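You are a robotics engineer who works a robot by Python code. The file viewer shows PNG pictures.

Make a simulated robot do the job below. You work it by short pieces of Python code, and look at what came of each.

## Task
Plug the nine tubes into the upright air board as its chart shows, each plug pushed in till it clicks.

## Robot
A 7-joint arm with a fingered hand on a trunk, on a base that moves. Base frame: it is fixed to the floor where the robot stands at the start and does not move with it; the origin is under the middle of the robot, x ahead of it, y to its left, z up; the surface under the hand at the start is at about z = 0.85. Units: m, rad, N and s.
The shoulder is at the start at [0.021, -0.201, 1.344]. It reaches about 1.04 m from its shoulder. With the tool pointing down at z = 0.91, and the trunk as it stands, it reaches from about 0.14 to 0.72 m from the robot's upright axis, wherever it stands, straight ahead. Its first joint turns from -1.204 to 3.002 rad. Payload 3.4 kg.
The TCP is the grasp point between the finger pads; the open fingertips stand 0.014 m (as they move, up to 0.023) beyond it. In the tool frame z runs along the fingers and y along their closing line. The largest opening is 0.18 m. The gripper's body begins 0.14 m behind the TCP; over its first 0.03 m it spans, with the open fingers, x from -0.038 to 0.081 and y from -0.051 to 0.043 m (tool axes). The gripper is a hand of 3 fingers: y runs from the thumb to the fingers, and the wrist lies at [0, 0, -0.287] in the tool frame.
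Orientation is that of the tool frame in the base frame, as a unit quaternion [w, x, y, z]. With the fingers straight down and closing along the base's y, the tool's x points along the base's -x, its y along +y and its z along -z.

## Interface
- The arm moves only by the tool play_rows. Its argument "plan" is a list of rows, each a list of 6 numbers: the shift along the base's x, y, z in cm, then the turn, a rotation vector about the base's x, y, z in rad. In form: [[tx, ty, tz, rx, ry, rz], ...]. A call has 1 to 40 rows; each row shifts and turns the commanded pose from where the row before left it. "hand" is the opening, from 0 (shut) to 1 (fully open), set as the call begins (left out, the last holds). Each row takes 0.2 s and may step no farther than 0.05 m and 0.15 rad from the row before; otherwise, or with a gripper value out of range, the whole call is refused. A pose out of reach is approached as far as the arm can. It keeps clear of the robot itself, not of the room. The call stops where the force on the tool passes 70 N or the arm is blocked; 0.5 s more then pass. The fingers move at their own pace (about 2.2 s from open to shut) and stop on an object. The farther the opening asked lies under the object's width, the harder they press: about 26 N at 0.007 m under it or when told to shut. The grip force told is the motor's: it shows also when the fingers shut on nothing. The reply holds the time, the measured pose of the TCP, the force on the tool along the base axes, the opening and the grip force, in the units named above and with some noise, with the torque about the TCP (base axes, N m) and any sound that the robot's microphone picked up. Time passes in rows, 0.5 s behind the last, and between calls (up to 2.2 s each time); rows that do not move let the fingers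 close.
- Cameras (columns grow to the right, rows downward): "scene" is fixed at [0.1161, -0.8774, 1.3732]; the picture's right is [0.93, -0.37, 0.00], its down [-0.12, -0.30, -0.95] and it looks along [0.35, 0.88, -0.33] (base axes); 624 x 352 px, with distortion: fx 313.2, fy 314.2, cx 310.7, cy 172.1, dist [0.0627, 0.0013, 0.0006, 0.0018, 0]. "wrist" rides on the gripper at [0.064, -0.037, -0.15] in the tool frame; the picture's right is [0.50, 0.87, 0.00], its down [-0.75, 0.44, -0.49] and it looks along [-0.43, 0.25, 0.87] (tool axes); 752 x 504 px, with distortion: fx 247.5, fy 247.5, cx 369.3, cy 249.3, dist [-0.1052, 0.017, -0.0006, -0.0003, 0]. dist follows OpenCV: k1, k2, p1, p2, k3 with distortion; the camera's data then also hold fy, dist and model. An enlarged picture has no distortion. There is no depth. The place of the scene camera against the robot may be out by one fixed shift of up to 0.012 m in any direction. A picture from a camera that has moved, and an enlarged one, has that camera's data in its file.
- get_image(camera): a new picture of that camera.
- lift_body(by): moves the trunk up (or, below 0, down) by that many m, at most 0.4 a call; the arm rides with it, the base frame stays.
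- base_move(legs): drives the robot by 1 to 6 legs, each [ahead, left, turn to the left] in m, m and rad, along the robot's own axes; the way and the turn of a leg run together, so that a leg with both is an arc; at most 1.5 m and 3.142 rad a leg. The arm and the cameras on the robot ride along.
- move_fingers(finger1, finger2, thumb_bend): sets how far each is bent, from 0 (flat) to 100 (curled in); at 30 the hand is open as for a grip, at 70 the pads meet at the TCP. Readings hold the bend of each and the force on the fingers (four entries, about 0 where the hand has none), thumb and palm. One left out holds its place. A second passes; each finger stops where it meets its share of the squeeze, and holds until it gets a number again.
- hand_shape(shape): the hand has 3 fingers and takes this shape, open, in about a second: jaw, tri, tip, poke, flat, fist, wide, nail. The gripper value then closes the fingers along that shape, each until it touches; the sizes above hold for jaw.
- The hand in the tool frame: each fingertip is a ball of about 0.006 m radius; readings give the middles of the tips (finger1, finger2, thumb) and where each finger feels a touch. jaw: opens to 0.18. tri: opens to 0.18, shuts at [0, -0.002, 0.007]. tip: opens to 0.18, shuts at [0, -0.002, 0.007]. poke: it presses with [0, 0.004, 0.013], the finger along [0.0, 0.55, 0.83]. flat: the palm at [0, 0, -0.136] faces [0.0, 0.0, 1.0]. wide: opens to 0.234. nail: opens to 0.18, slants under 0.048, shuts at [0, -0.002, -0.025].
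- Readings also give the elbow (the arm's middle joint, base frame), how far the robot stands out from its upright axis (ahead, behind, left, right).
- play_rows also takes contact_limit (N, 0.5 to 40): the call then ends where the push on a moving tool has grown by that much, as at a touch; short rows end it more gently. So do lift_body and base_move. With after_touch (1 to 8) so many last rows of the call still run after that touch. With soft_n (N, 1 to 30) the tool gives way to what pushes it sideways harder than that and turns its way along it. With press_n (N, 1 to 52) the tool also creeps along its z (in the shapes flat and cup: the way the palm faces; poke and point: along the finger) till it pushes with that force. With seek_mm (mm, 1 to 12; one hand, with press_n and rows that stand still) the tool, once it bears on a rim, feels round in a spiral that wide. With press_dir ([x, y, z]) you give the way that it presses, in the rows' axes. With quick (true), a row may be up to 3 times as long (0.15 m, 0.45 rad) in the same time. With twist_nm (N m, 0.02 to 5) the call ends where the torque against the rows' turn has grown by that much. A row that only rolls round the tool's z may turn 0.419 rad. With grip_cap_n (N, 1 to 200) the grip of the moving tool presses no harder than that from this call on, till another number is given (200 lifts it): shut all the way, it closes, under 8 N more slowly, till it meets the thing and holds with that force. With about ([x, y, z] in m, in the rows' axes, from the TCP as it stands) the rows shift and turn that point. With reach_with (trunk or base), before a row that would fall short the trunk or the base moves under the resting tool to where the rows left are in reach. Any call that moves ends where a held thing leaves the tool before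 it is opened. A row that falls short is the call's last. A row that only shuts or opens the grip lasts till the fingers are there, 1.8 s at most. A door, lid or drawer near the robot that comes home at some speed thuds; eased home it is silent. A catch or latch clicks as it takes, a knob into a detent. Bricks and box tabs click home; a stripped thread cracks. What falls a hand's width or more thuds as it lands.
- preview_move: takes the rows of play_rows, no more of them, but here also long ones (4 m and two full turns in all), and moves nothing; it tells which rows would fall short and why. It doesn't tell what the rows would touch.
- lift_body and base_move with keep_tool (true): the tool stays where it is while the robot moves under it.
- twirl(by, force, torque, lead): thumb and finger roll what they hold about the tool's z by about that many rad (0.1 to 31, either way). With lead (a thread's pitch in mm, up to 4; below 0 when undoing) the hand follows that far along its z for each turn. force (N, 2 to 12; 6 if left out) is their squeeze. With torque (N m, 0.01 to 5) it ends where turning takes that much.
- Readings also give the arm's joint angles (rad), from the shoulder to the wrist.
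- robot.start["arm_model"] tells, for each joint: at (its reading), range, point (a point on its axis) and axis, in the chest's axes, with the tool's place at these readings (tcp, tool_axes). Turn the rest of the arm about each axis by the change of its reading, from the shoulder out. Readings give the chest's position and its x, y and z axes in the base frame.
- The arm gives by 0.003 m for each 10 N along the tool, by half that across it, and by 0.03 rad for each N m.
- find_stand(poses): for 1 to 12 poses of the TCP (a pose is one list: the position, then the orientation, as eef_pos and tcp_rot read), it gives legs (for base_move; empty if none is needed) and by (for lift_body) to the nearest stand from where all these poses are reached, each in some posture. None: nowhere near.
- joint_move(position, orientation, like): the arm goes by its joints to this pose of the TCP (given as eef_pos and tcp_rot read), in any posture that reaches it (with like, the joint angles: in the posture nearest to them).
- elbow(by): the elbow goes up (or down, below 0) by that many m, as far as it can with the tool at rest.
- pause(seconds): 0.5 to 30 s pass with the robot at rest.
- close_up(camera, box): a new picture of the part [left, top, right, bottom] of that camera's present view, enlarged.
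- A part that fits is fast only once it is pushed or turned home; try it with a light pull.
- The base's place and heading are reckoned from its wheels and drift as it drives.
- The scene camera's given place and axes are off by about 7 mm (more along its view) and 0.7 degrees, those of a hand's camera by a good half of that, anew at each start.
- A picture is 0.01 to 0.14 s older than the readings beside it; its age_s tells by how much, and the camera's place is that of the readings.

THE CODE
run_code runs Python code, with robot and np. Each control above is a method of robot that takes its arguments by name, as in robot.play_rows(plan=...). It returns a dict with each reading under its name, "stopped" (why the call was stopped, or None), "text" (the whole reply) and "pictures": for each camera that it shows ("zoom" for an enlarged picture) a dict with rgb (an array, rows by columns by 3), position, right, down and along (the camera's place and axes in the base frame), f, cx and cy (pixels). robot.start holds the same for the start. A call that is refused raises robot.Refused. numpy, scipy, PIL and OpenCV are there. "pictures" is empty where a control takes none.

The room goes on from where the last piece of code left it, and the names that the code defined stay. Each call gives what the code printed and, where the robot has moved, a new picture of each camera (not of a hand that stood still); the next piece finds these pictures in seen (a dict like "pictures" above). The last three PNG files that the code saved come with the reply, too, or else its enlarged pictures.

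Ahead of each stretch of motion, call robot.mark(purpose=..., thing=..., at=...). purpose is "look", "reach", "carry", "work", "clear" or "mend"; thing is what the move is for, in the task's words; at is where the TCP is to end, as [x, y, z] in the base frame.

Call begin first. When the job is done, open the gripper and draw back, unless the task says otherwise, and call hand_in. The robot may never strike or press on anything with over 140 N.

Request:
begin()

```text
The code runs in /workdir/runs/start0.
t: 0.0
eef_pos: [0.5176, 0.0795, 1.3062]
tcp_rot: [-0.001, -0.001, 1.0, 0.0]
ft_force: [-0.5, 0.3, -1.3]
moment: [0.0, 0.01, 0.05]
finger_gap: 0.1799
grip_force: 0.0
shape: jaw
bend: [30.0, 30.0, 30.0]
finger forces: [0.0, 0.1, 0.0, 0.1, 0.0, 0.0]
fingertips: [[0.0834, 0.0474, 0.0058], [-0.0825, 0.0477, 0.0074], [-0.0005, -0.0967, 0.0069]]
joint angles: [1.799, 0.154, -1.175, 1.56, 1.806, -1.993, -0.07]
elbow: [0.3958, -0.2309, 1.4388]
trunk travel left (down, up): [-0.45, 0.092]
robot x, y, heading: [-0.0009, -0.0026, 0.002]
stands out: [0.611, 0.256, 0.239, 0.307]
chest position: [0.0063, -0.0019, 1.3443]
chest axes: [[1.0, 0.0, -0.0079], [0.0, 1.0, 0.0019], [0.0079, -0.0019, 1.0]]
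at 0 s; pictures: scene, wrist
```

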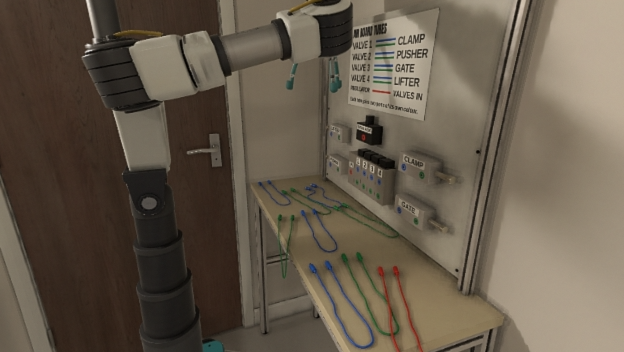

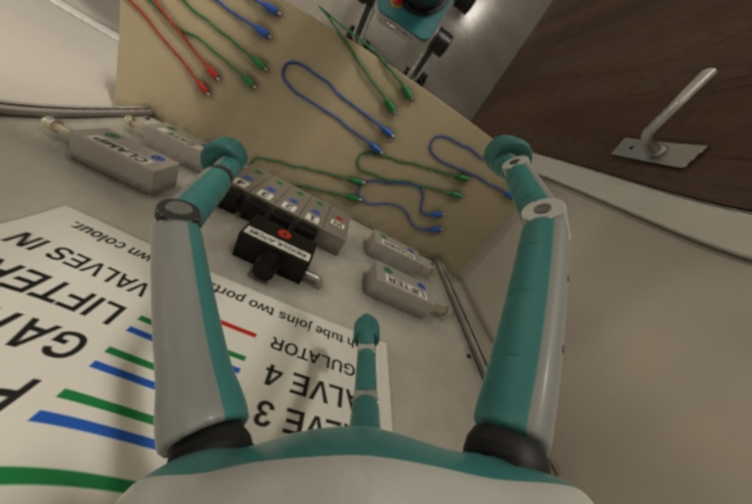

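```python
import json
from PIL import Image
s=robot.start
print({k:v for k,v in s.items() if k not in('pictures','text')})
for k,p in s['pictures'].items(): print(k,{a:b for a,b in p.items() if a!='rgb'})
r=robot.close_up(camera='scene',box=[335,0,455,125]); Image.fromarray(r['pictures']['zoom']['rgb']).save('a.png'); print({a:b for a,b in r['pictures']['zoom'].items() if a!='rgb'}, r['pictures']['zoom']['rgb'].shape)
r=robot.close_up(camera='scene',box=[315,105,465,245]); Image.fromarray(r['pictures']['zoom']['rgb']).save('b.png')
r=robot.close_up(camera='scene',box=[245,170,445,352]); Image.fromarray(r['pictures']['zoom']['rgb']).save('c.png')
print(r['text'])
```

```text
{'stopped': None, 't': 0.0, 'eef_pos': [0.5176, 0.0795, 1.3062], 'tcp_rot': [-0.001, -0.001, 1.0, 0.0], 'ft_force': [-0.5, 0.3, -1.3], 'moment': [0.0, 0.01, 0.05], 'finger_gap': 0.1799, 'grip_force': 0.0, 'shape': 'jaw', 'bend': [30.0, 30.0, 30.0], 'finger forces': [0.0, 0.1, 0.0, 0.1, 0.0, 0.0], 'fingertips': [[0.0834, 0.0474, 0.0058], [-0.0825, 0.0477, 0.0074], [-0.0005, -0.0967, 0.0069]], 'joint angles': [1.799, 0.154, -1.175, 1.56, 1.806, -1.993, -0.07], 'elbow': [0.3958, -0.2309, 1.4388], 'trunk travel left (down, up)': [-0.45, 0.092], 'robot x, y, heading': [-0.0009, -0.0026, 0.002], 'stands out': [0.611, 0.256, 0.239, 0.307], 'chest position': [0.0063, -0.0019, 1.3443], 'chest axes': [[1.0, 0.0, -0.0079], [0.0, 1.0, 0.0019], [0.0079, -0.0019, 1.0]], 'arm_model': {'at': [1.79891, 0.15376, -1.1753, 1.56015, 1.80589, -1.99317, -0.06981], 'range': [[-1.15192, 2.96706], [-0.40143, 2.56563], [-2.56563, 2.56563], [0.03491, 2.51327], [-2.86234, 2.86234], [-2.00713, 2.00713], [-3.00197, 3.00197]], 'point': [[0.0157, -0.1234, 0.0008], [0.0157, -0.1984, 0.001], [0.1267, -0.216, 0.0272], [0.3874, -0.2278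, 0.1013], [0.425, -0.1295, 0.1548], [0.5056, 0.0859, 0.2541], [0.5061, 0.0858, 0.1991]], 'axis': [[0.0, -1.0, 0.0019], [0.2294, -0.0019, -0.9733], [0.9619, -0.1527, 0.227], [-0.2691, -0.3789, 0.8854], [0.0595, 0.911, 0.408], [0.9975, -0.0698, 0.0103], [0.0101, -0.0029, -0.9999]], 'slides': [False, False, False, False, False, False, False], 'tcp': [0.5085, 0.0851, -0.0331], 'tool_axes': [[-0.9999, -0.0001, -0.0101], [0.0, 1.0, -0.0029], [0.0101, -0.0029, -0.9999]]}}
scene {'position': array([ 0.1161, -0.8774,  1.3732]), 'right': array([ 0.9304, -0.3664,  0.    ]), 'down': array([-0.1194, -0.3032, -0.9454]), 'along': array([ 0.3464,  0.8797, -0.3259]), 'f': 313.2, 'cx': 310.7, 'cy': 172.1, 'fy': 314.2, 'dist': array([0.0627, 0.0013, 0.0006, 0.0018, 0.    ]), 'model': 'radial', 'age_s': 0.112}
wrist {'position': array([0.4539, 0.0428, 1.4552]), 'right': array([-0.5003,  0.8659,  0.0013]), 'down': array([0.7545, 0.4352, 0.4913]), 'along': array([ 0.4248,  0.2467, -0.871 ]), 'f': 247.5, 'cx': 369.3, 'cy': 249.3, 'fy': 247.5, 'dist': array([-0.1052,  0.017 , -0.0006, -0.0003,  0.    ]), 'model': 'radial', 'age_s': 0.022}
{'position': array([ 0.1161, -0.8774,  1.3732]), 'right': array([ 0.9304, -0.3664,  0.    ]), 'down': array([-0.1194, -0.3032, -0.9454]), 'along': array([ 0.3464,  0.8797, -0.3259]), 'f': 897.3, 'cx': 74.6, 'cy': 482.8, 'age_s': 0.112} (350, 624, 3)
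1.97 times; it has an f, cx and cy of its own
at 0 s; pictures: a.png, b.png, c.png
```

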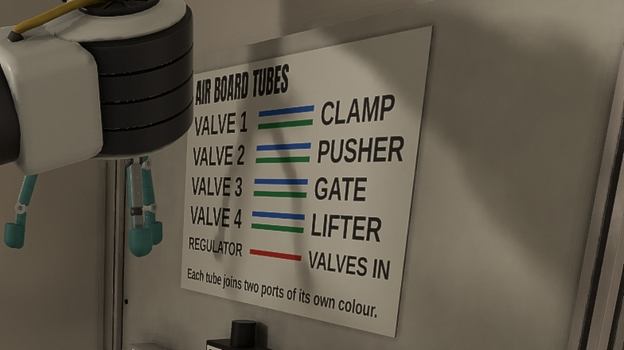

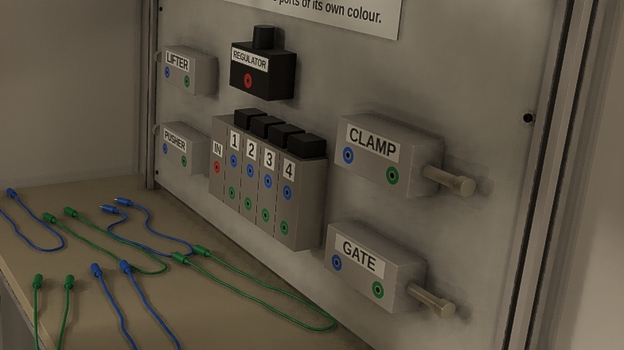

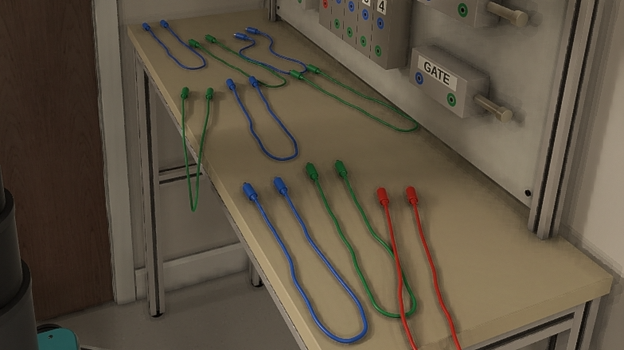

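```python
import cv2
from scipy.spatial.transform import Rotation as Rot
def zoom(cam,box,name=None):
    r=robot.close_up(camera=cam,box=[int(b) for b in box]); p=r['pictures']['zoom']
    if name: Image.fromarray(p['rgb']).save(name)
    return p
Z={}
Z['s1']=zoom('scene',[295,245,415,310],'a.png')
Z['w1']=zoom('wrist',[160,0,400,160],'b.png')
Z['w2']=zoom('wrist',[320,70,560,250],'c.png')
for k in Z: print(k,{a:b for a,b in Z[k].items() if a!='rgb'}, Z[k]['rgb'].shape)
```

```text
s1 {'position': array([ 0.1161, -0.8774,  1.3732]), 'right': array([ 0.9304, -0.3664,  0.    ]), 'down': array([-0.1194, -0.3032, -0.9454]), 'along': array([ 0.3464,  0.8797, -0.3259]), 'f': 1646.6, 'cx': 82.4, 'cy': -370.7, 'age_s': 0.112} (350, 624, 3)
w1 {'position': array([0.4539, 0.0428, 1.4552]), 'right': array([-0.5003,  0.8659,  0.0013]), 'down': array([0.7545, 0.4352, 0.4913]), 'along': array([ 0.4248,  0.2467, -0.871 ]), 'f': 613.5, 'cx': 639.1, 'cy': 728.1, 'age_s': 0.022} (503, 752, 3)
w2 {'position': array([0.4539, 0.0428, 1.4552]), 'right': array([-0.5003,  0.8659,  0.0013]), 'down': array([0.7545, 0.4352, 0.4913]), 'along': array([ 0.4248,  0.2467, -0.871 ]), 'f': 612.9, 'cx': 173.7, 'cy': 501.2, 'age_s': 0.022} (503, 752, 3)
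at 0 s; pictures: a.png, b.png, c.png
```

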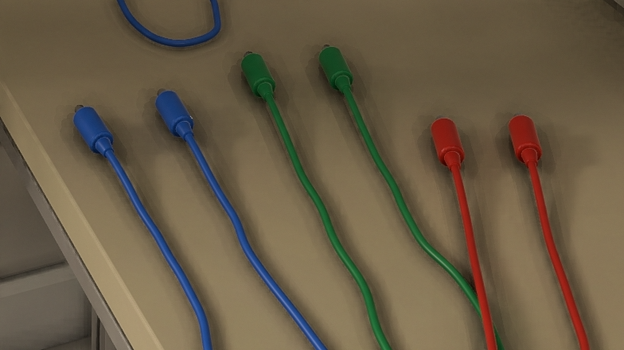

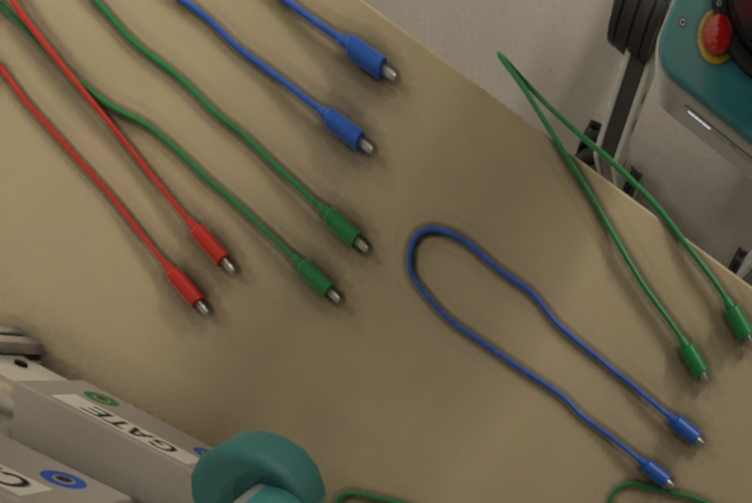

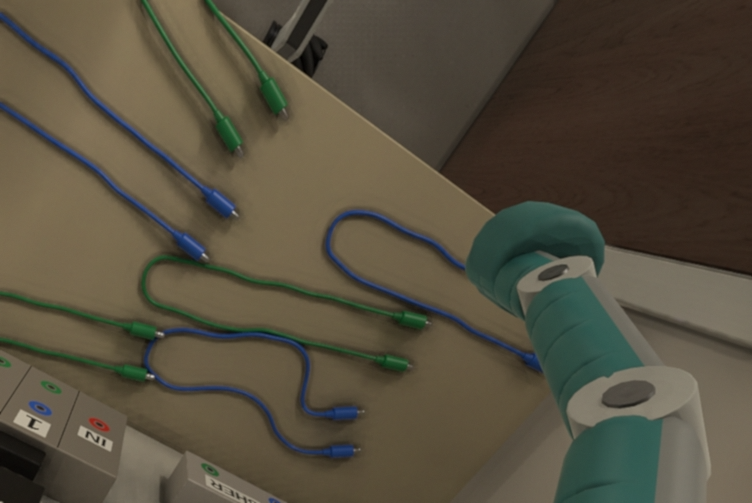

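```python
def K(p): return np.array([[p['f'],0,p['cx']],[0,p.get('fy',p['f']),p['cy']],[0,0,1.]])
def Rc(p):
    R=np.array([p['right'],p['down'],p['along']],float)
    u,_,vt=np.linalg.svd(R); return u@vt
def ray(p,uv):
    d=p.get('dist',None)
    pt=np.array([[uv]],float)
    n=cv2.undistortPointsIter(pt,K(p),np.array(d,float) if d is not None else np.zeros(5),None,None,(3,100,1e-9))[0,0]
    v=Rc(p).T@np.array([n[0],n[1],1.]); return np.array(p['position'],float),v/np.linalg.norm(v)
def proj(p,X):
    X=np.atleast_2d(np.array(X,float)); Y=(X-np.array(p['position']))@Rc(p).T
    x=Y[:,0]/Y[:,2]; y=Y[:,1]/Y[:,2]
    d=p.get('dist',None)
    if d is not None:
        r2=x*x+y*y; k=1+d[0]*r2+d[1]*r2*r2+d[4]*r2**3
        x,y=x*k+2*d[2]*x*y+d[3]*(r2+2*x*x), y*k+d[2]*(r2+2*y*y)+2*d[3]*x*y
    o=np.stack([p['f']*x+p['cx'],p.get('fy',p['f'])*y+p['cy']],1)
    o[Y[:,2]<=0]=-1e4
    return o
def hit(p,uv,z,ax=2):
    o,v=ray(p,uv); return o+v*(z-o[ax])/v[ax]
def tri(obs):
    A=np.zeros((3,3));b=np.zeros(3);rs=[ray(p,uv) for p,uv in obs]
    for o,v in rs:
        M=np.eye(3)-np.outer(v,v);A+=M;b+=M@o
    X=np.linalg.solve(A,b)
    return X,[float(np.linalg.norm(np.cross(X-o,v))) for o,v in rs]
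def ortho(p,z=0.857,xr=(0.25,0.85),yr=(-0.55,0.6),res=0.001,grid=0.05):
    # picture: up = +x, left = +y
    xs=np.arange(xr[1],xr[0],-res); ys=np.arange(yr[1],yr[0],-res)
    Y,X=np.meshgrid(ys,xs); P=np.stack([X.ravel(),Y.ravel(),np.full(X.size,z)],1)
    uv=proj(p,P).astype(np.float32)
    im=cv2.remap(p['rgb'],uv[:,0].reshape(X.shape),uv[:,1].reshape(X.shape),cv2.INTER_CUBIC)
    im=np.ascontiguousarray(im)
    if grid:
        for x in np.arange(np.ceil(xr[0]/grid)*grid,xr[1],grid):
            r=int(round((xr[1]-x)/res)); cv2.line(im,(0,r),(12,r),(255,255,0),1); cv2.putText(im,'%.2f'%x,(14,r+4),0,0.35,(255,255,0),1)
            for y in np.arange(np.ceil(yr[0]/grid)*grid,yr[1],grid):
                cv2.circle(im,(int(round((yr[1]-y)/res)),r),1,(255,255,255),-1)
        for y in np.arange(np.ceil(yr[0]/grid)*grid,yr[1],grid):
            c=int(round((yr[1]-y)/res)); cv2.line(im,(c,0),(c,10),(255,255,0),1); cv2.putText(im,'%.2f'%y,(c-14,22),0,0.35,(255,255,0),1)
    return im
def save(im,n): Image.fromarray(im).save(n)
S0=robot.start['pictures']['scene']; W0=robot.start['pictures']['wrist']
save(ortho(S0),'a.png'); save(ortho(W0),'b.png')
for a,b in [((90,128),(363,55)),((173,110),(343,128)),((256,73),(342,228)),((335,65),(315,278)),((447,142),(210,243)),((524,138),(186,288))]:
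    print(tri([(Z['s1'],a),(Z['w1'],b)]))
```

```text
(array([ 0.37922011, -0.21889949,  0.86046392]), [0.0003203759112920365, 0.00032037591129194714])
(array([ 0.4236769 , -0.22029816,  0.86047159]), [0.0014440024621183906, 0.0014440024621184028])
(array([ 0.4796381 , -0.20493342,  0.85911476]), [0.001459397482270223, 0.001459397482270393])
(array([ 0.52159037, -0.21451856,  0.85948578]), [0.0023186923143113302, 0.0023186923143112496])
(array([ 0.54106607, -0.29210246,  0.85759438]), [0.002929888248498237, 0.0029298882484980475])
(array([ 0.57996545, -0.30310796,  0.85700649]), [0.002606940639409573, 0.002606940639409674])
at 0 s; pictures: a.png, b.png
```

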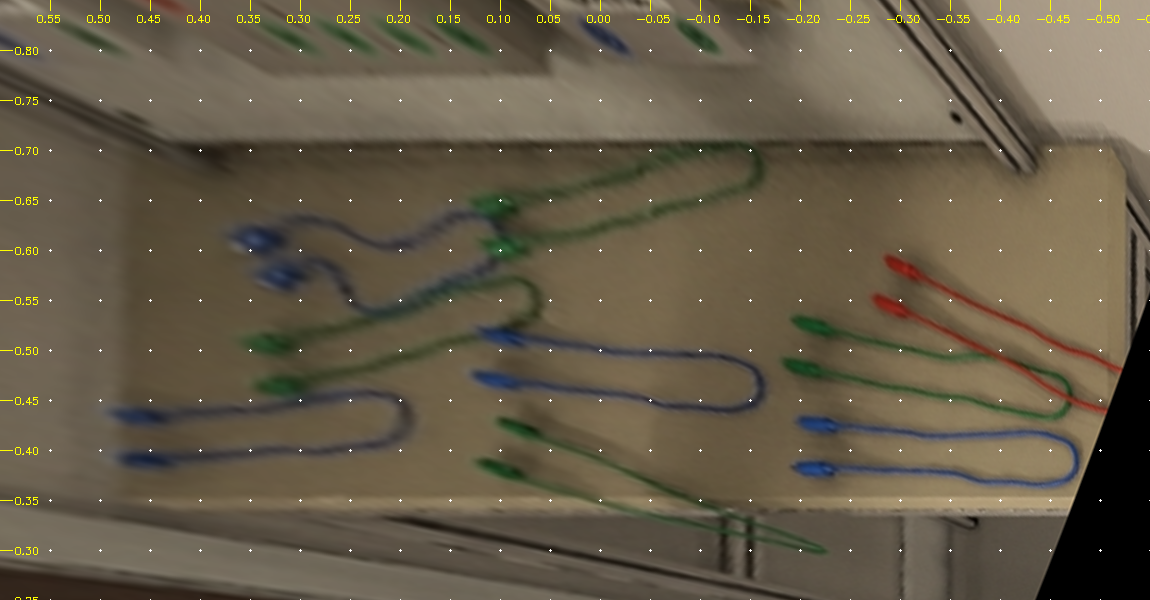

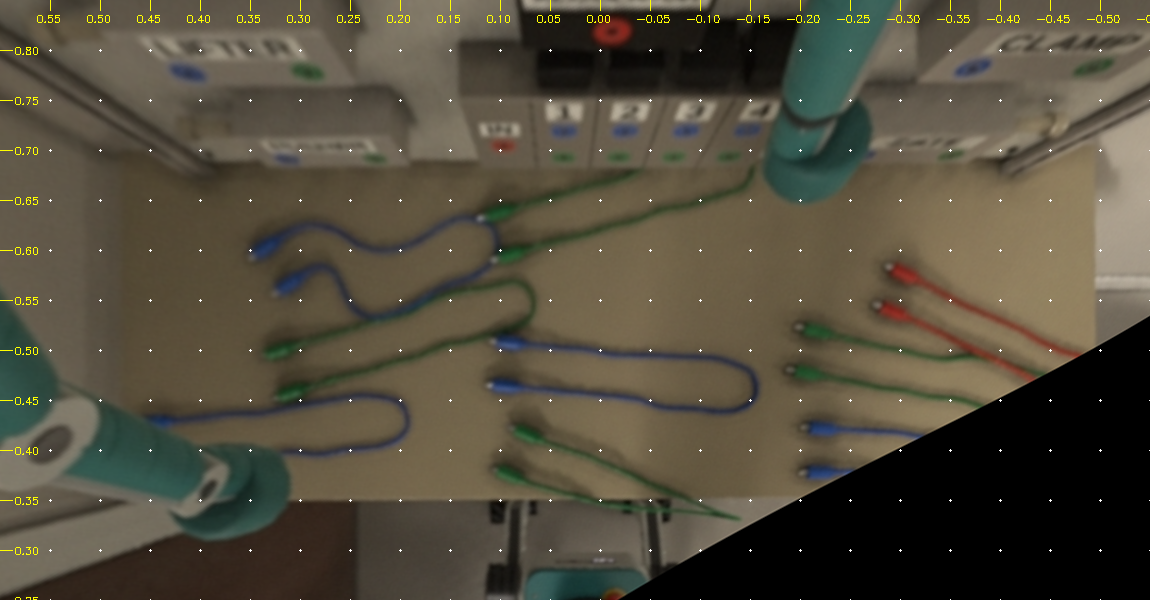

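```python
Z['s2']=zoom('scene',[320,115,420,175],'a.png')
Z['s3']=zoom('scene',[320,150,420,206],'b.png')
Z['s4']=zoom('scene',[370,150,480,225],'c.png')
```

```text
at 0 s; pictures: a.png, b.png, c.png
```

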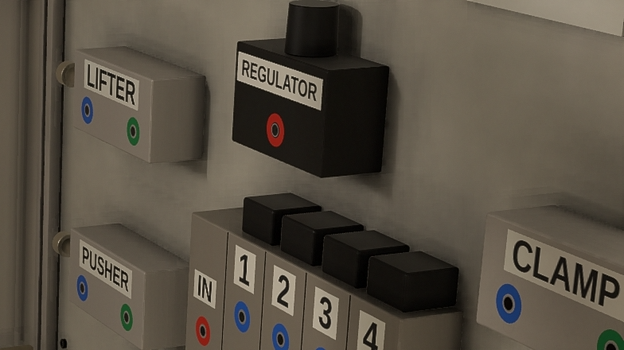

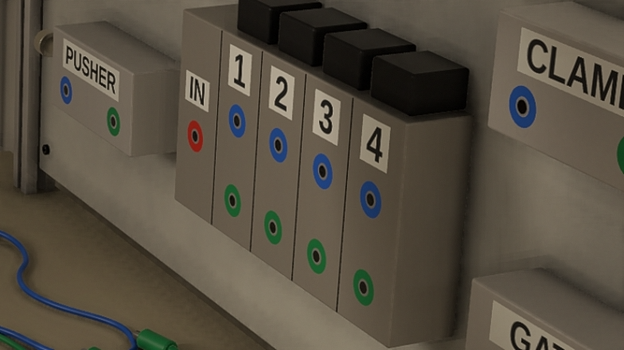

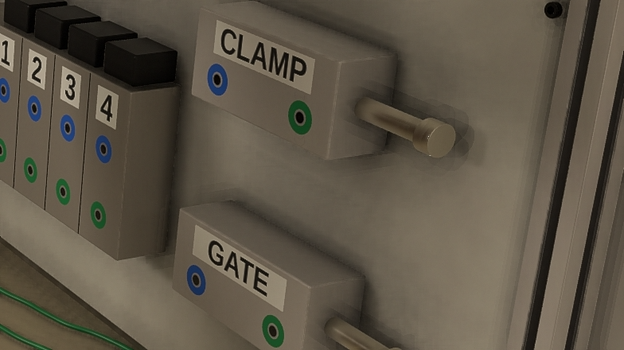

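```python
Z['w3']=zoom('wrist',[220,160,360,260],'a.png')
Z['w4']=zoom('wrist',[340,215,470,320],'b.png')
Z['w5']=zoom('wrist',[60,100,230,200],'c.png')
```

```text
at 0 s; pictures: a.png, b.png, c.png
```

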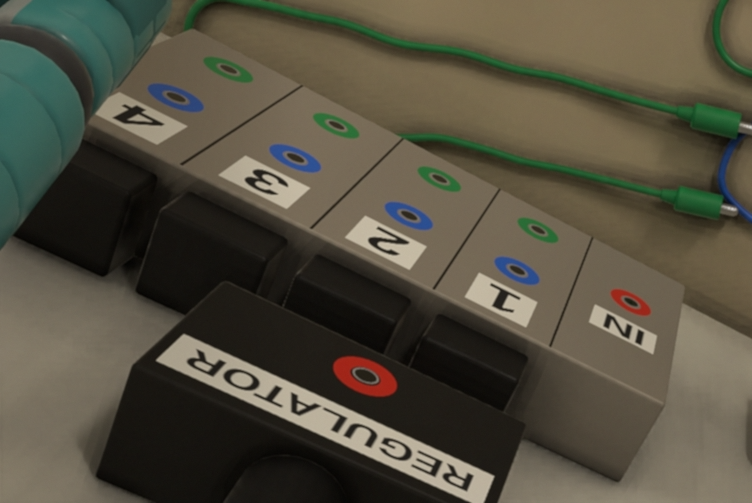

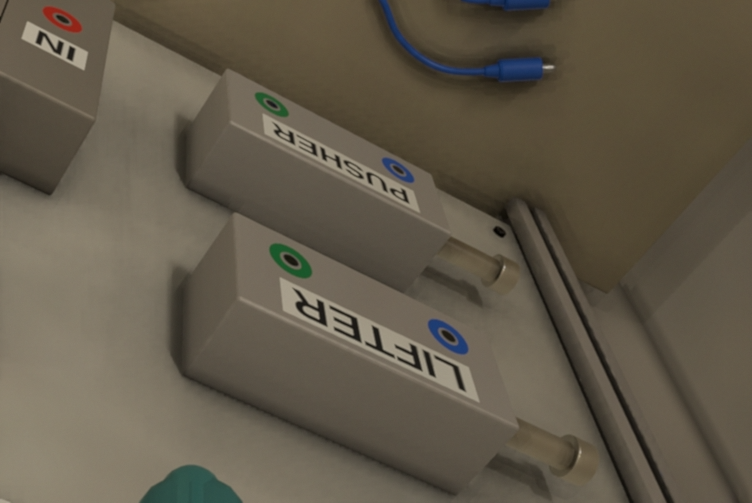

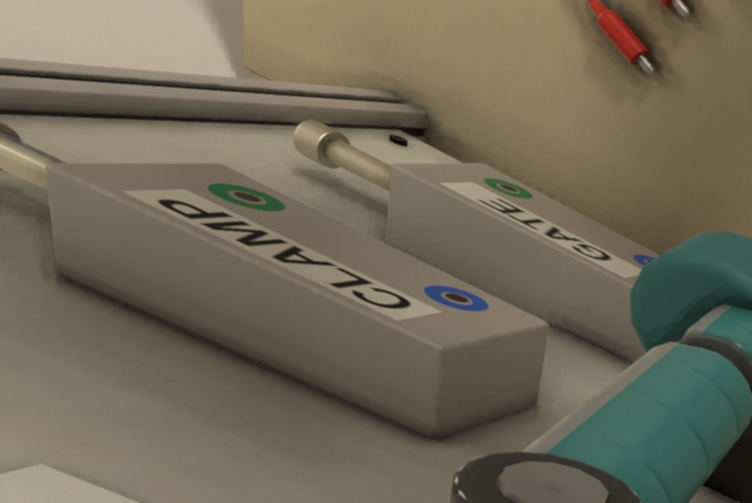

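```python
obs={
'REG':[('s2',(275,130)),('w3',(365,376))],
'IN':[('s3',(195,136)),('w3',(630,302))],
'1b':[('s3',(237,121)),('w3',(517,270))],
'2b':[('s3',(278,145)),('w3',(409,216))],
'3b':[('s3',(322.5,171)),('w3',(295,158))],
'4b':[('s3',(370.5,199)),('w3',(175,97))],
'1g':[('s3',(232.5,200)),('w3',(538,230))],
'2g':[('s3',(273,227)),('w3',(439,178))],
'3g':[('s3',(316.5,256)),('w3',(336,125))],
'4g':[('s3',(363.5,287)),('w3',(228,69))],
'Lb':[('s2',(87,110)),('w4',(448,336))],
'Lg':[('s2',(133.5,131)),('w4',(291,260))],
'Pb':[('s2',(82,288)),('w4',(398,169))],
'Pg':[('s2',(126.5,317)),('w4',(272,104))],
'Cb':[('s4',(217,79.5)),('w5',(456,298))],
'Cg':[('s4',(300,117)),('w5',(246,197))],
'Gb':[('s4',(196,279.5)),('w5',(656,264))],
'Gg':[('s4',(272.5,331)),('w5',(508,188))],
}
np.set_printoptions(precision=4,suppress=True,linewidth=150)
P0={}
for k,o in obs.items():
    X,e=tri([(Z[a],b) for a,b in o]); P0[k]=X; print(k,X,np.round(e,4))
```

```text
REG [0.651  0.0132 1.1401] [0.0042 0.0042]
IN [0.6498 0.084  0.9977] [0.0036 0.0036]
1b [0.6502 0.0378 1.0211] [0.0038 0.0038]
2b [ 0.6506 -0.0065  1.0211] [0.0037 0.0037]
3b [ 0.6508 -0.0513  1.0211] [0.0037 0.0037]
4b [ 0.6509 -0.0961  1.0212] [0.0036 0.0036]
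1g [0.65   0.0378 0.9738] [0.0037 0.0037]
2g [ 0.6501 -0.007   0.9737] [0.0037 0.0037]
3g [ 0.6505 -0.0514  0.9735] [0.0036 0.0036]
4g [ 0.6508 -0.0961  0.9734] [0.0035 0.0035]
Lb [0.6487 0.2602 1.1035] [0.0044 0.0044]
Lg [0.6496 0.1898 1.1031] [0.0046 0.0046]
Pb [0.6483 0.2602 0.9745] [0.0039 0.0039]
Pg [0.6491 0.1898 0.9743] [0.0039 0.0039]
Cb [ 0.6517 -0.2045  1.1023] [0.0037 0.0037]
Cg [ 0.6521 -0.2764  1.1024] [0.0037 0.0037]
Gb [ 0.6513 -0.2038  0.9729] [0.0037 0.0037]
Gg [ 0.6516 -0.276   0.9729] [0.0032 0.0032]
at 0 s; pictures: none, as the robot has not moved
```

```python
Z['f1']=zoom('scene',[275,50,355,100],'a.png')
Z['f2']=zoom('wrist',[440,115,600,235],'b.png')
Z['f3']=zoom('wrist',[290,300,450,430],'c.png')
```

```text
at 0 s; pictures: a.png, b.png, c.png
```

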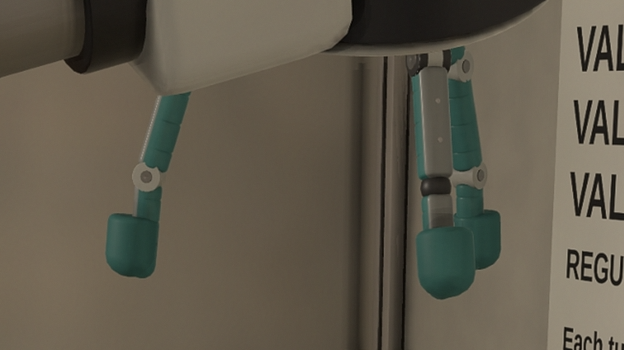

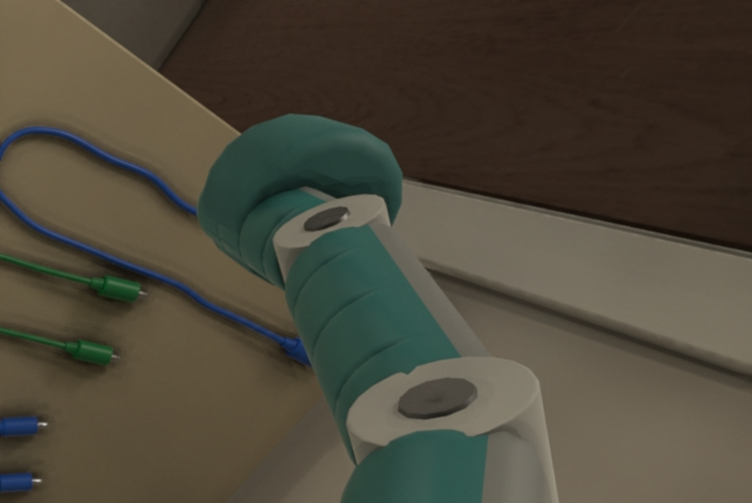

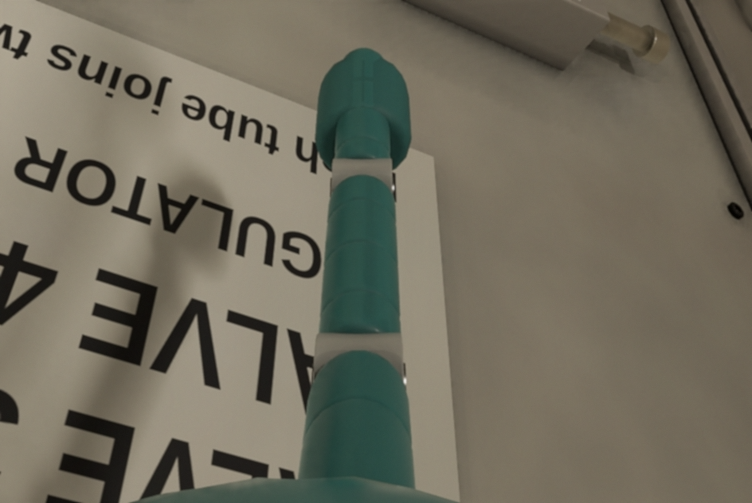

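```python
Z['p1']=zoom('wrist',[220,0,300,54]); Z['p2']=zoom('wrist',[190,55,270,110]); Z['p3']=zoom('scene',[300,250,360,284])
save(ortho(Z['p1'],z=0.8595,xr=(0.36,0.44),yr=(-0.27,-0.17),res=0.0001,grid=0.01),'a.png')
save(ortho(Z['p2'],z=0.8595,xr=(0.46,0.60),yr=(-0.34,-0.17),res=0.00015,grid=0.01),'b.png')
save(Z['p3']['rgb'],'c.png')
```

```text
at 0 s; pictures: a.png, b.png, c.png
```

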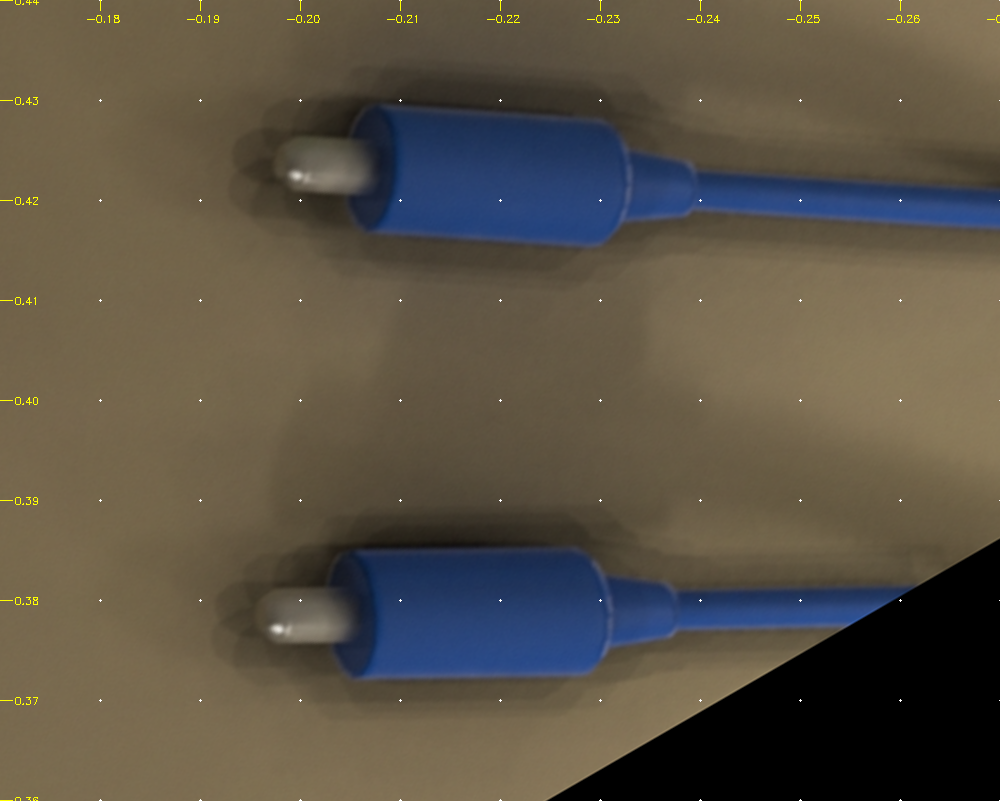

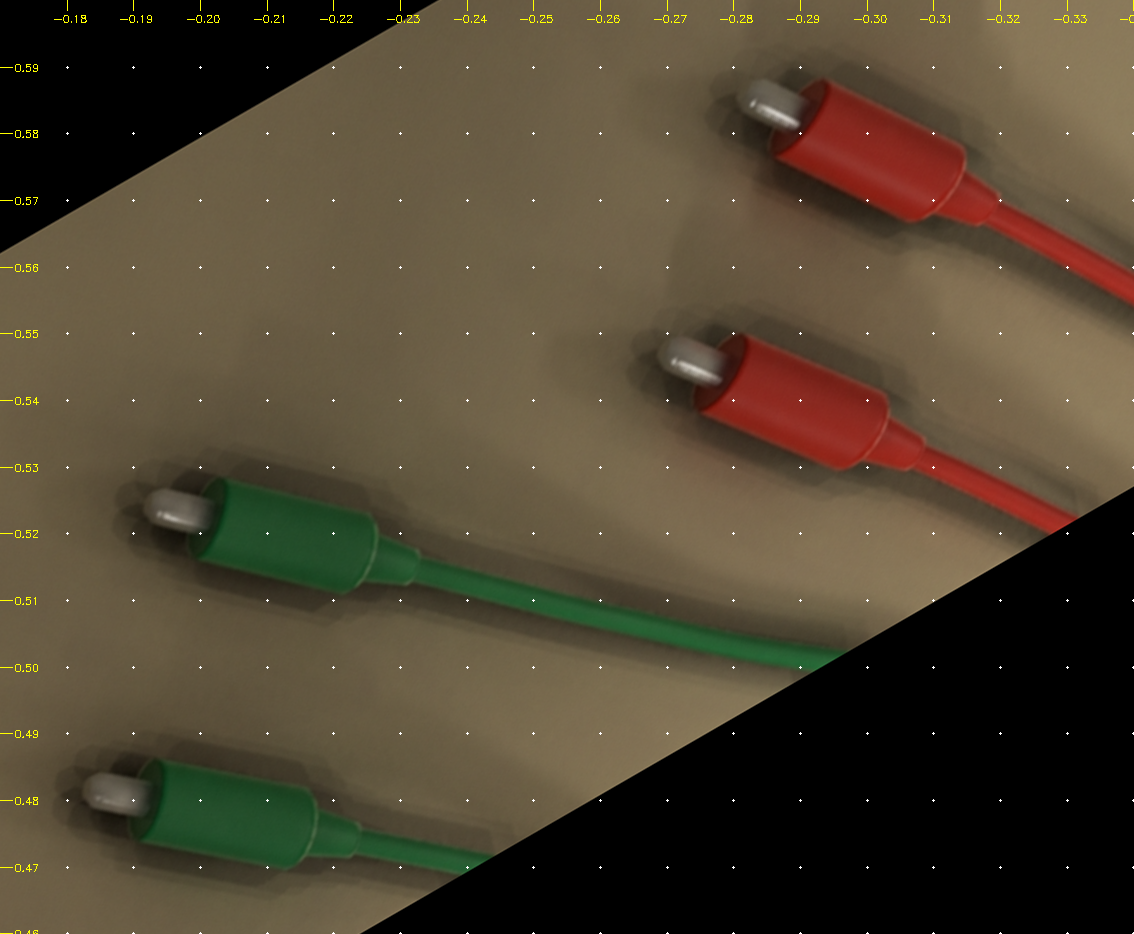

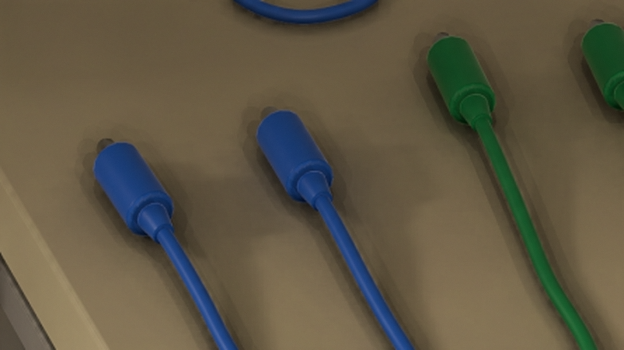

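```python
def Rq(q): return Rot.from_quat([q[1],q[2],q[3],q[0]]).as_matrix()
def qR(R):
    q=Rot.from_matrix(R).as_quat(); return [float(q[3]),float(q[0]),float(q[1]),float(q[2])]
def draw_balls(p,Xs,r=0.006,col=(255,0,0)):
    im=np.ascontiguousarray(p['rgb'].copy())
    for X in Xs:
        X=np.array(X); v=X-p['position']; v=v/np.linalg.norm(v)
        a=np.cross(v,[0.3,0.2,1]);a/=np.linalg.norm(a);b=np.cross(v,a)
        t=np.linspace(0,2*np.pi,40)[:,None]
        uv=proj(p,X+r*(np.cos(t)*a+np.sin(t)*b))
        if np.abs(uv).max()<5000: cv2.polylines(im,[np.round(uv*16).astype(np.int32)],True,col,1,cv2.LINE_AA,4)
    return im
R0=Rq(s['tcp_rot']); tips=np.array(s['eef_pos'])+np.array(s['fingertips'])@R0.T
save(draw_balls(Z['f1'],tips),'a.png');save(draw_balls(Z['f2'],tips),'b.png');save(draw_balls(Z['f3'],tips),'c.png')
```

```text
at 0 s; pictures: a.png, b.png, c.png
```

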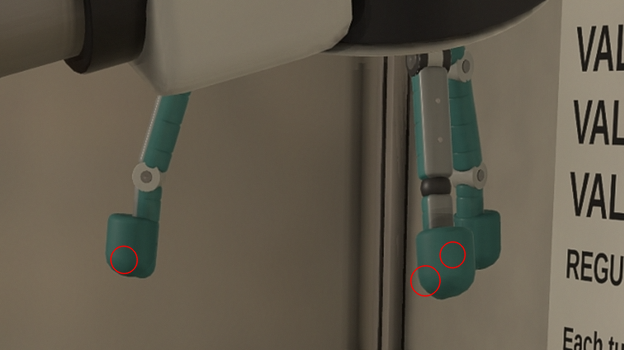

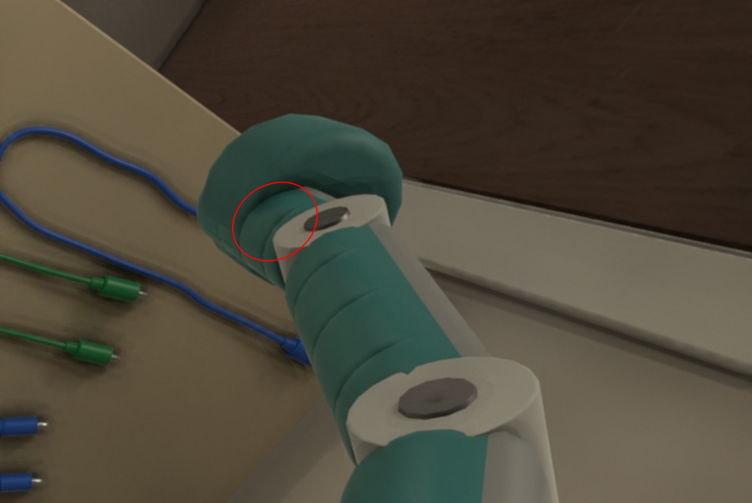

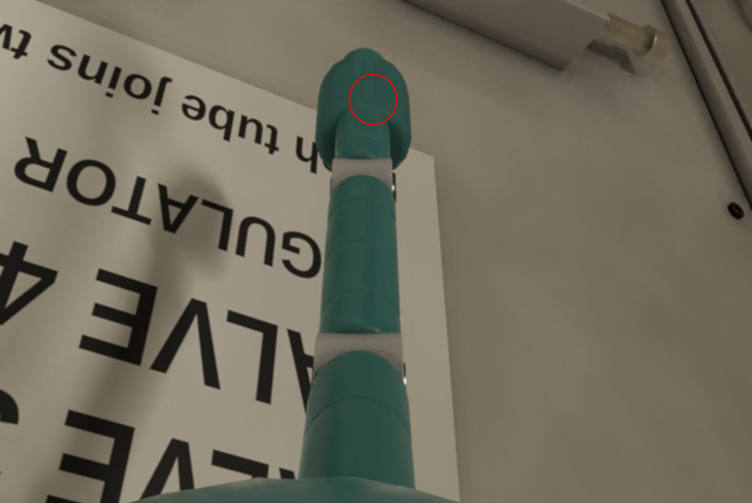

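```python
robot.mark(purpose='reach',thing='plug of a green tube',at=[0.595,0.09,0.86])
r=robot.move_fingers(finger1=55,finger2=55,thumb_bend=100); print(r['text'])
zoom('scene',[270,30,370,100],'a.png');
```

```text
t: 2.2
eef_pos: [0.5174, 0.0814, 1.3064]
tcp_rot: [-0.001, -0.001, 1.0, 0.0]
ft_force: [-1.2, 0.0, -0.2]
mean force: [0.12, 0.11, 0.11]
moment: [0.01, 0.04, 0.01]
finger_gap: 0.0389
grip_force: 0.1
shape: fingers
bend: [55.0, 55.0, 90.0]
finger forces: [0.1, 0.0, 0.1, 0.0, 0.0, 0.0]
fingertips: [[0.0346, 0.0206, 0.0074], [-0.0352, 0.0201, 0.007], [0.0007, 0.0459, -0.0237]]
joint angles: [1.801, 0.152, -1.173, 1.559, 1.808, -1.993, -0.066]
elbow: [0.3941, -0.2312, 1.4402]
trunk travel left (down, up): [-0.45, 0.092]
robot x, y, heading: [-0.0009, -0.0026, 0.002]
stands out: [0.591, 0.256, 0.239, 0.306]
chest position: [0.0063, -0.0019, 1.3443]
chest axes: [[1.0, 0.0, -0.0079], [0.0, 1.0, 0.0019], [0.0079, -0.0019, 1.0]]
at 2 s; pictures: scene, wrist, a.png
```

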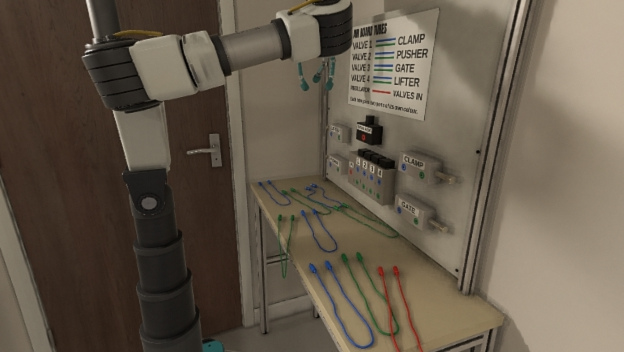

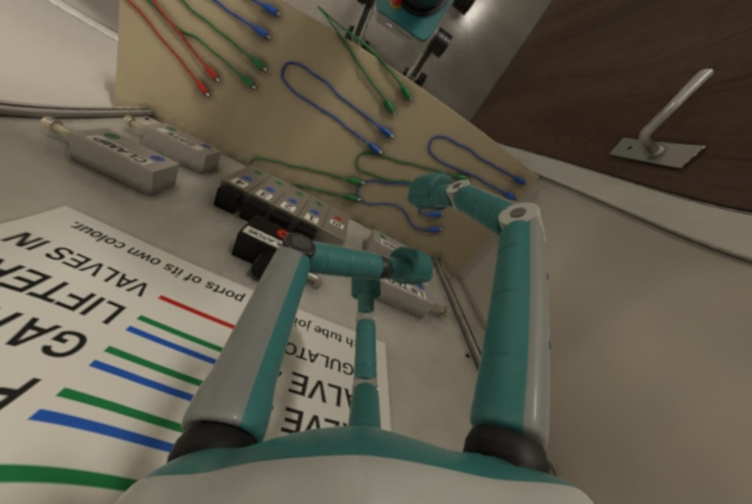

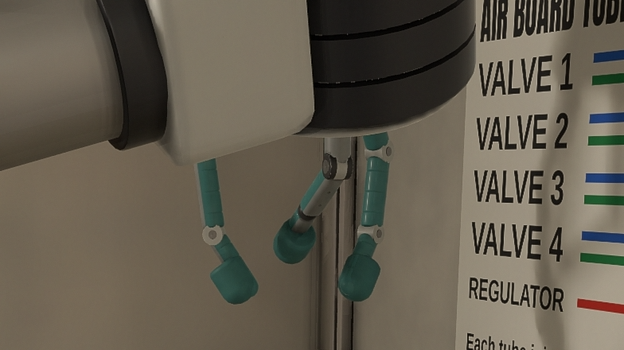

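```python
r=robot.get_image(camera='wrist'); print(r['text']); print([k for k in r])
W1=r['pictures']['wrist']
zoom('scene',[285,50,355,98],'a.png');zoom('wrist',[270,150,560,345],'b.png');
```

```text
taken
['stopped', 'text', 'taken', 'pictures']
at 2 s; pictures: a.png, b.png
```

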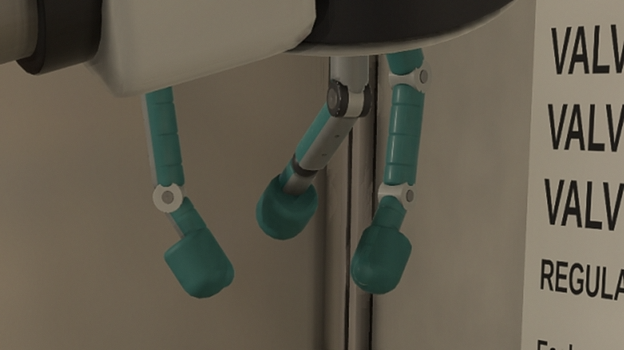

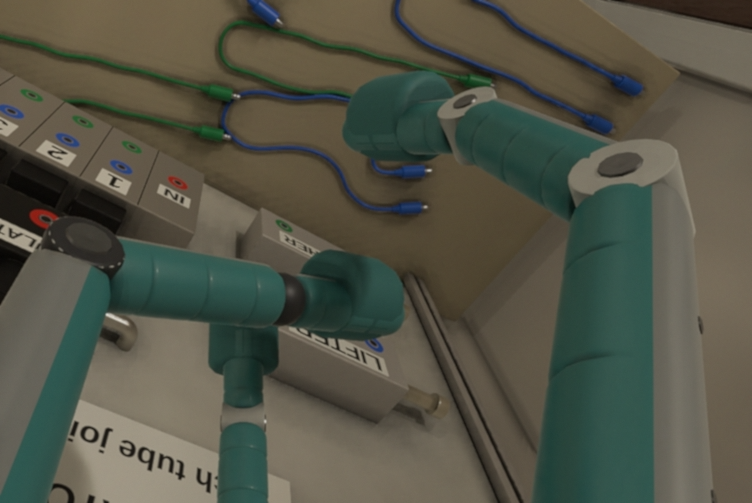

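```python
U={'f1':np.array([0.8660,0.5,0]),'f2':np.array([-0.8660,0.5,0]),'th':np.array([0,-1.,0])}
ez=np.array([0,0,1.])
def Gt(third,th):
    u=U[third]; t=np.radians(th); a=u*np.cos(t)+ez*np.sin(t); w=u*np.sin(t)-ez*np.cos(t)
    return np.stack([a,np.cross(w,a),w],1)
def Gw(psi,roll=0,pitch=0):
    return Rot.from_euler('ZYX',[psi,pitch,roll],degrees=True).as_matrix()
def pose(pinch,psi,th=25,roll=0,third='f1',r=0.0144):
    R=Gw(psi,roll)@Gt(third,th).T
    c=-U[third]*r/2+ez*0.007
    return np.array(pinch,float)-R@c,R
def row(p0,R0,p1,R1):
    return [float(x) for x in np.r_[(p1-p0)*100,Rot.from_matrix(R1@R0.T).as_rotvec()]]
last=r0=dict(eef_pos=[0.5174,0.0814,1.3064],tcp_rot=[-0.001,-0.001,1.0,0.0])
def cur(): return np.array(last['eef_pos']),Rq(last['tcp_rot'])
def prev(poses):
    p,R=cur(); rows=[]
    for p1,R1 in poses: rows.append(row(p,R,p1,R1)); p,R=p1,R1
    r=robot.preview_move(plan=rows); return r
for third in ['f1','th']:
    r=prev([pose([0.52,-0.215,0.92],78,third=third),pose([0.52,-0.215,0.858],78,third=third),pose([0.6,-0.276,0.973],0,third=third),pose([0.635,-0.276,0.973],0,third=third)])
    print(third,r['text'],[k for k in r])
```

```text
f1 every row is in reach
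fingertips at the last pose, as now bent (base frame): [[0.677, -0.276, 0.992], [0.622, -0.311, 0.967], [0.648, -0.316, 1.014]] ['stopped', 'text', 'every row is in reach', 'fingertips at the last pose, as now bent (base frame)', 'pictures']
th would fall short: row 1, 2, 3 (row 1: joint 7 at its end (1 is at the shoulder); short by 0.068 m and 0.419 rad; another posture of the arm reaches the last pose; with reach_with the robot looks for a place from which the rows are in reach)
fingertips at the last pose, as now bent (base frame): [[0.623, -0.311, 0.967], [0.623, -0.241, 0.967], [0.586, -0.276, 0.985]] ['stopped', 'text', 'would fall short', 'fingertips at the last pose, as now bent (base frame)', 'pictures']
at 2 s; pictures: scene, wrist
```

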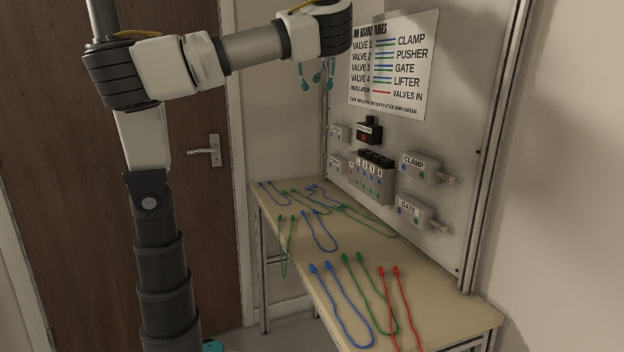

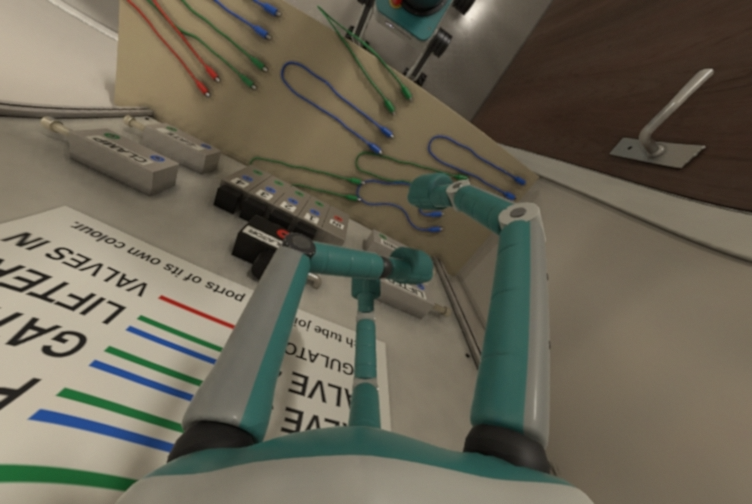

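```python
for k in P0:
    X=P0[k]+[-0.015,0,0]
    r=prev([pose(X+[-0.05,0,0],0),pose(X,0)]); print(k,r['text'].split('\n')[0][:150])
for X,psi in [((0.39,0.445),90),((0.43,0.445),90),((0.456,0.308),103),((0.378,0.092),70),((0.379,-0.218),90),((0.54,-0.289),65),((0.5,-0.2),-90),((0.5,0.0),-45),((0.45,0.0),180),((0.45,0.1),-120)]:
    r=prev([pose([X[0],X[1],0.95],psi),pose([X[0],X[1],0.858],psi)]); print(X,psi,r['text'].split('\n')[0][:200])
for i in range(3):
    p=robot.get_image(camera='wrist')['pictures']['wrist']; print(p['position'],p['along'],p['right'],p['age_s'])
```

```text
REG every row is in reach
IN every row is in reach
1b every row is in reach
2b every row is in reach
3b every row is in reach
4b every row is in reach
1g every row is in reach
2g every row is in reach
3g every row is in reach
4g every row is in reach
Lb every row is in reach
Lg every row is in reach
Pb every row is in reach
Pg every row is in reach
Cb every row is in reach
Cg every row is in reach
Gb every row is in reach
Gg every row is in reach
(0.39, 0.445) 90 every row is in reach
(0.43, 0.445) 90 every row is in reach
(0.456, 0.308) 103 every row is in reach
(0.378, 0.092) 70 every row is in reach
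(0.379, -0.218) 90 every row is in reach
(0.54, -0.289) 65 every row is in reach
(0.5, -0.2) -90 every row is in reach
(0.5, 0.0) -45 every row is in reach
(0.45, 0.0) 180 every row is in reach
(0.45, 0.1) -120 every row is in reach
[0.4539 0.0445 1.4559] [ 0.4248  0.2478 -0.8708] [-0.5     0.866   0.0025] 0.035
[0.4539 0.0445 1.4559] [ 0.4248  0.2478 -0.8708] [-0.5     0.866   0.0025] 0.035
[0.4539 0.0445 1.4559] [ 0.4248  0.2478 -0.8708] [-0.5     0.866   0.0025] 0.035
at 2 s; pictures: scene, wrist
```

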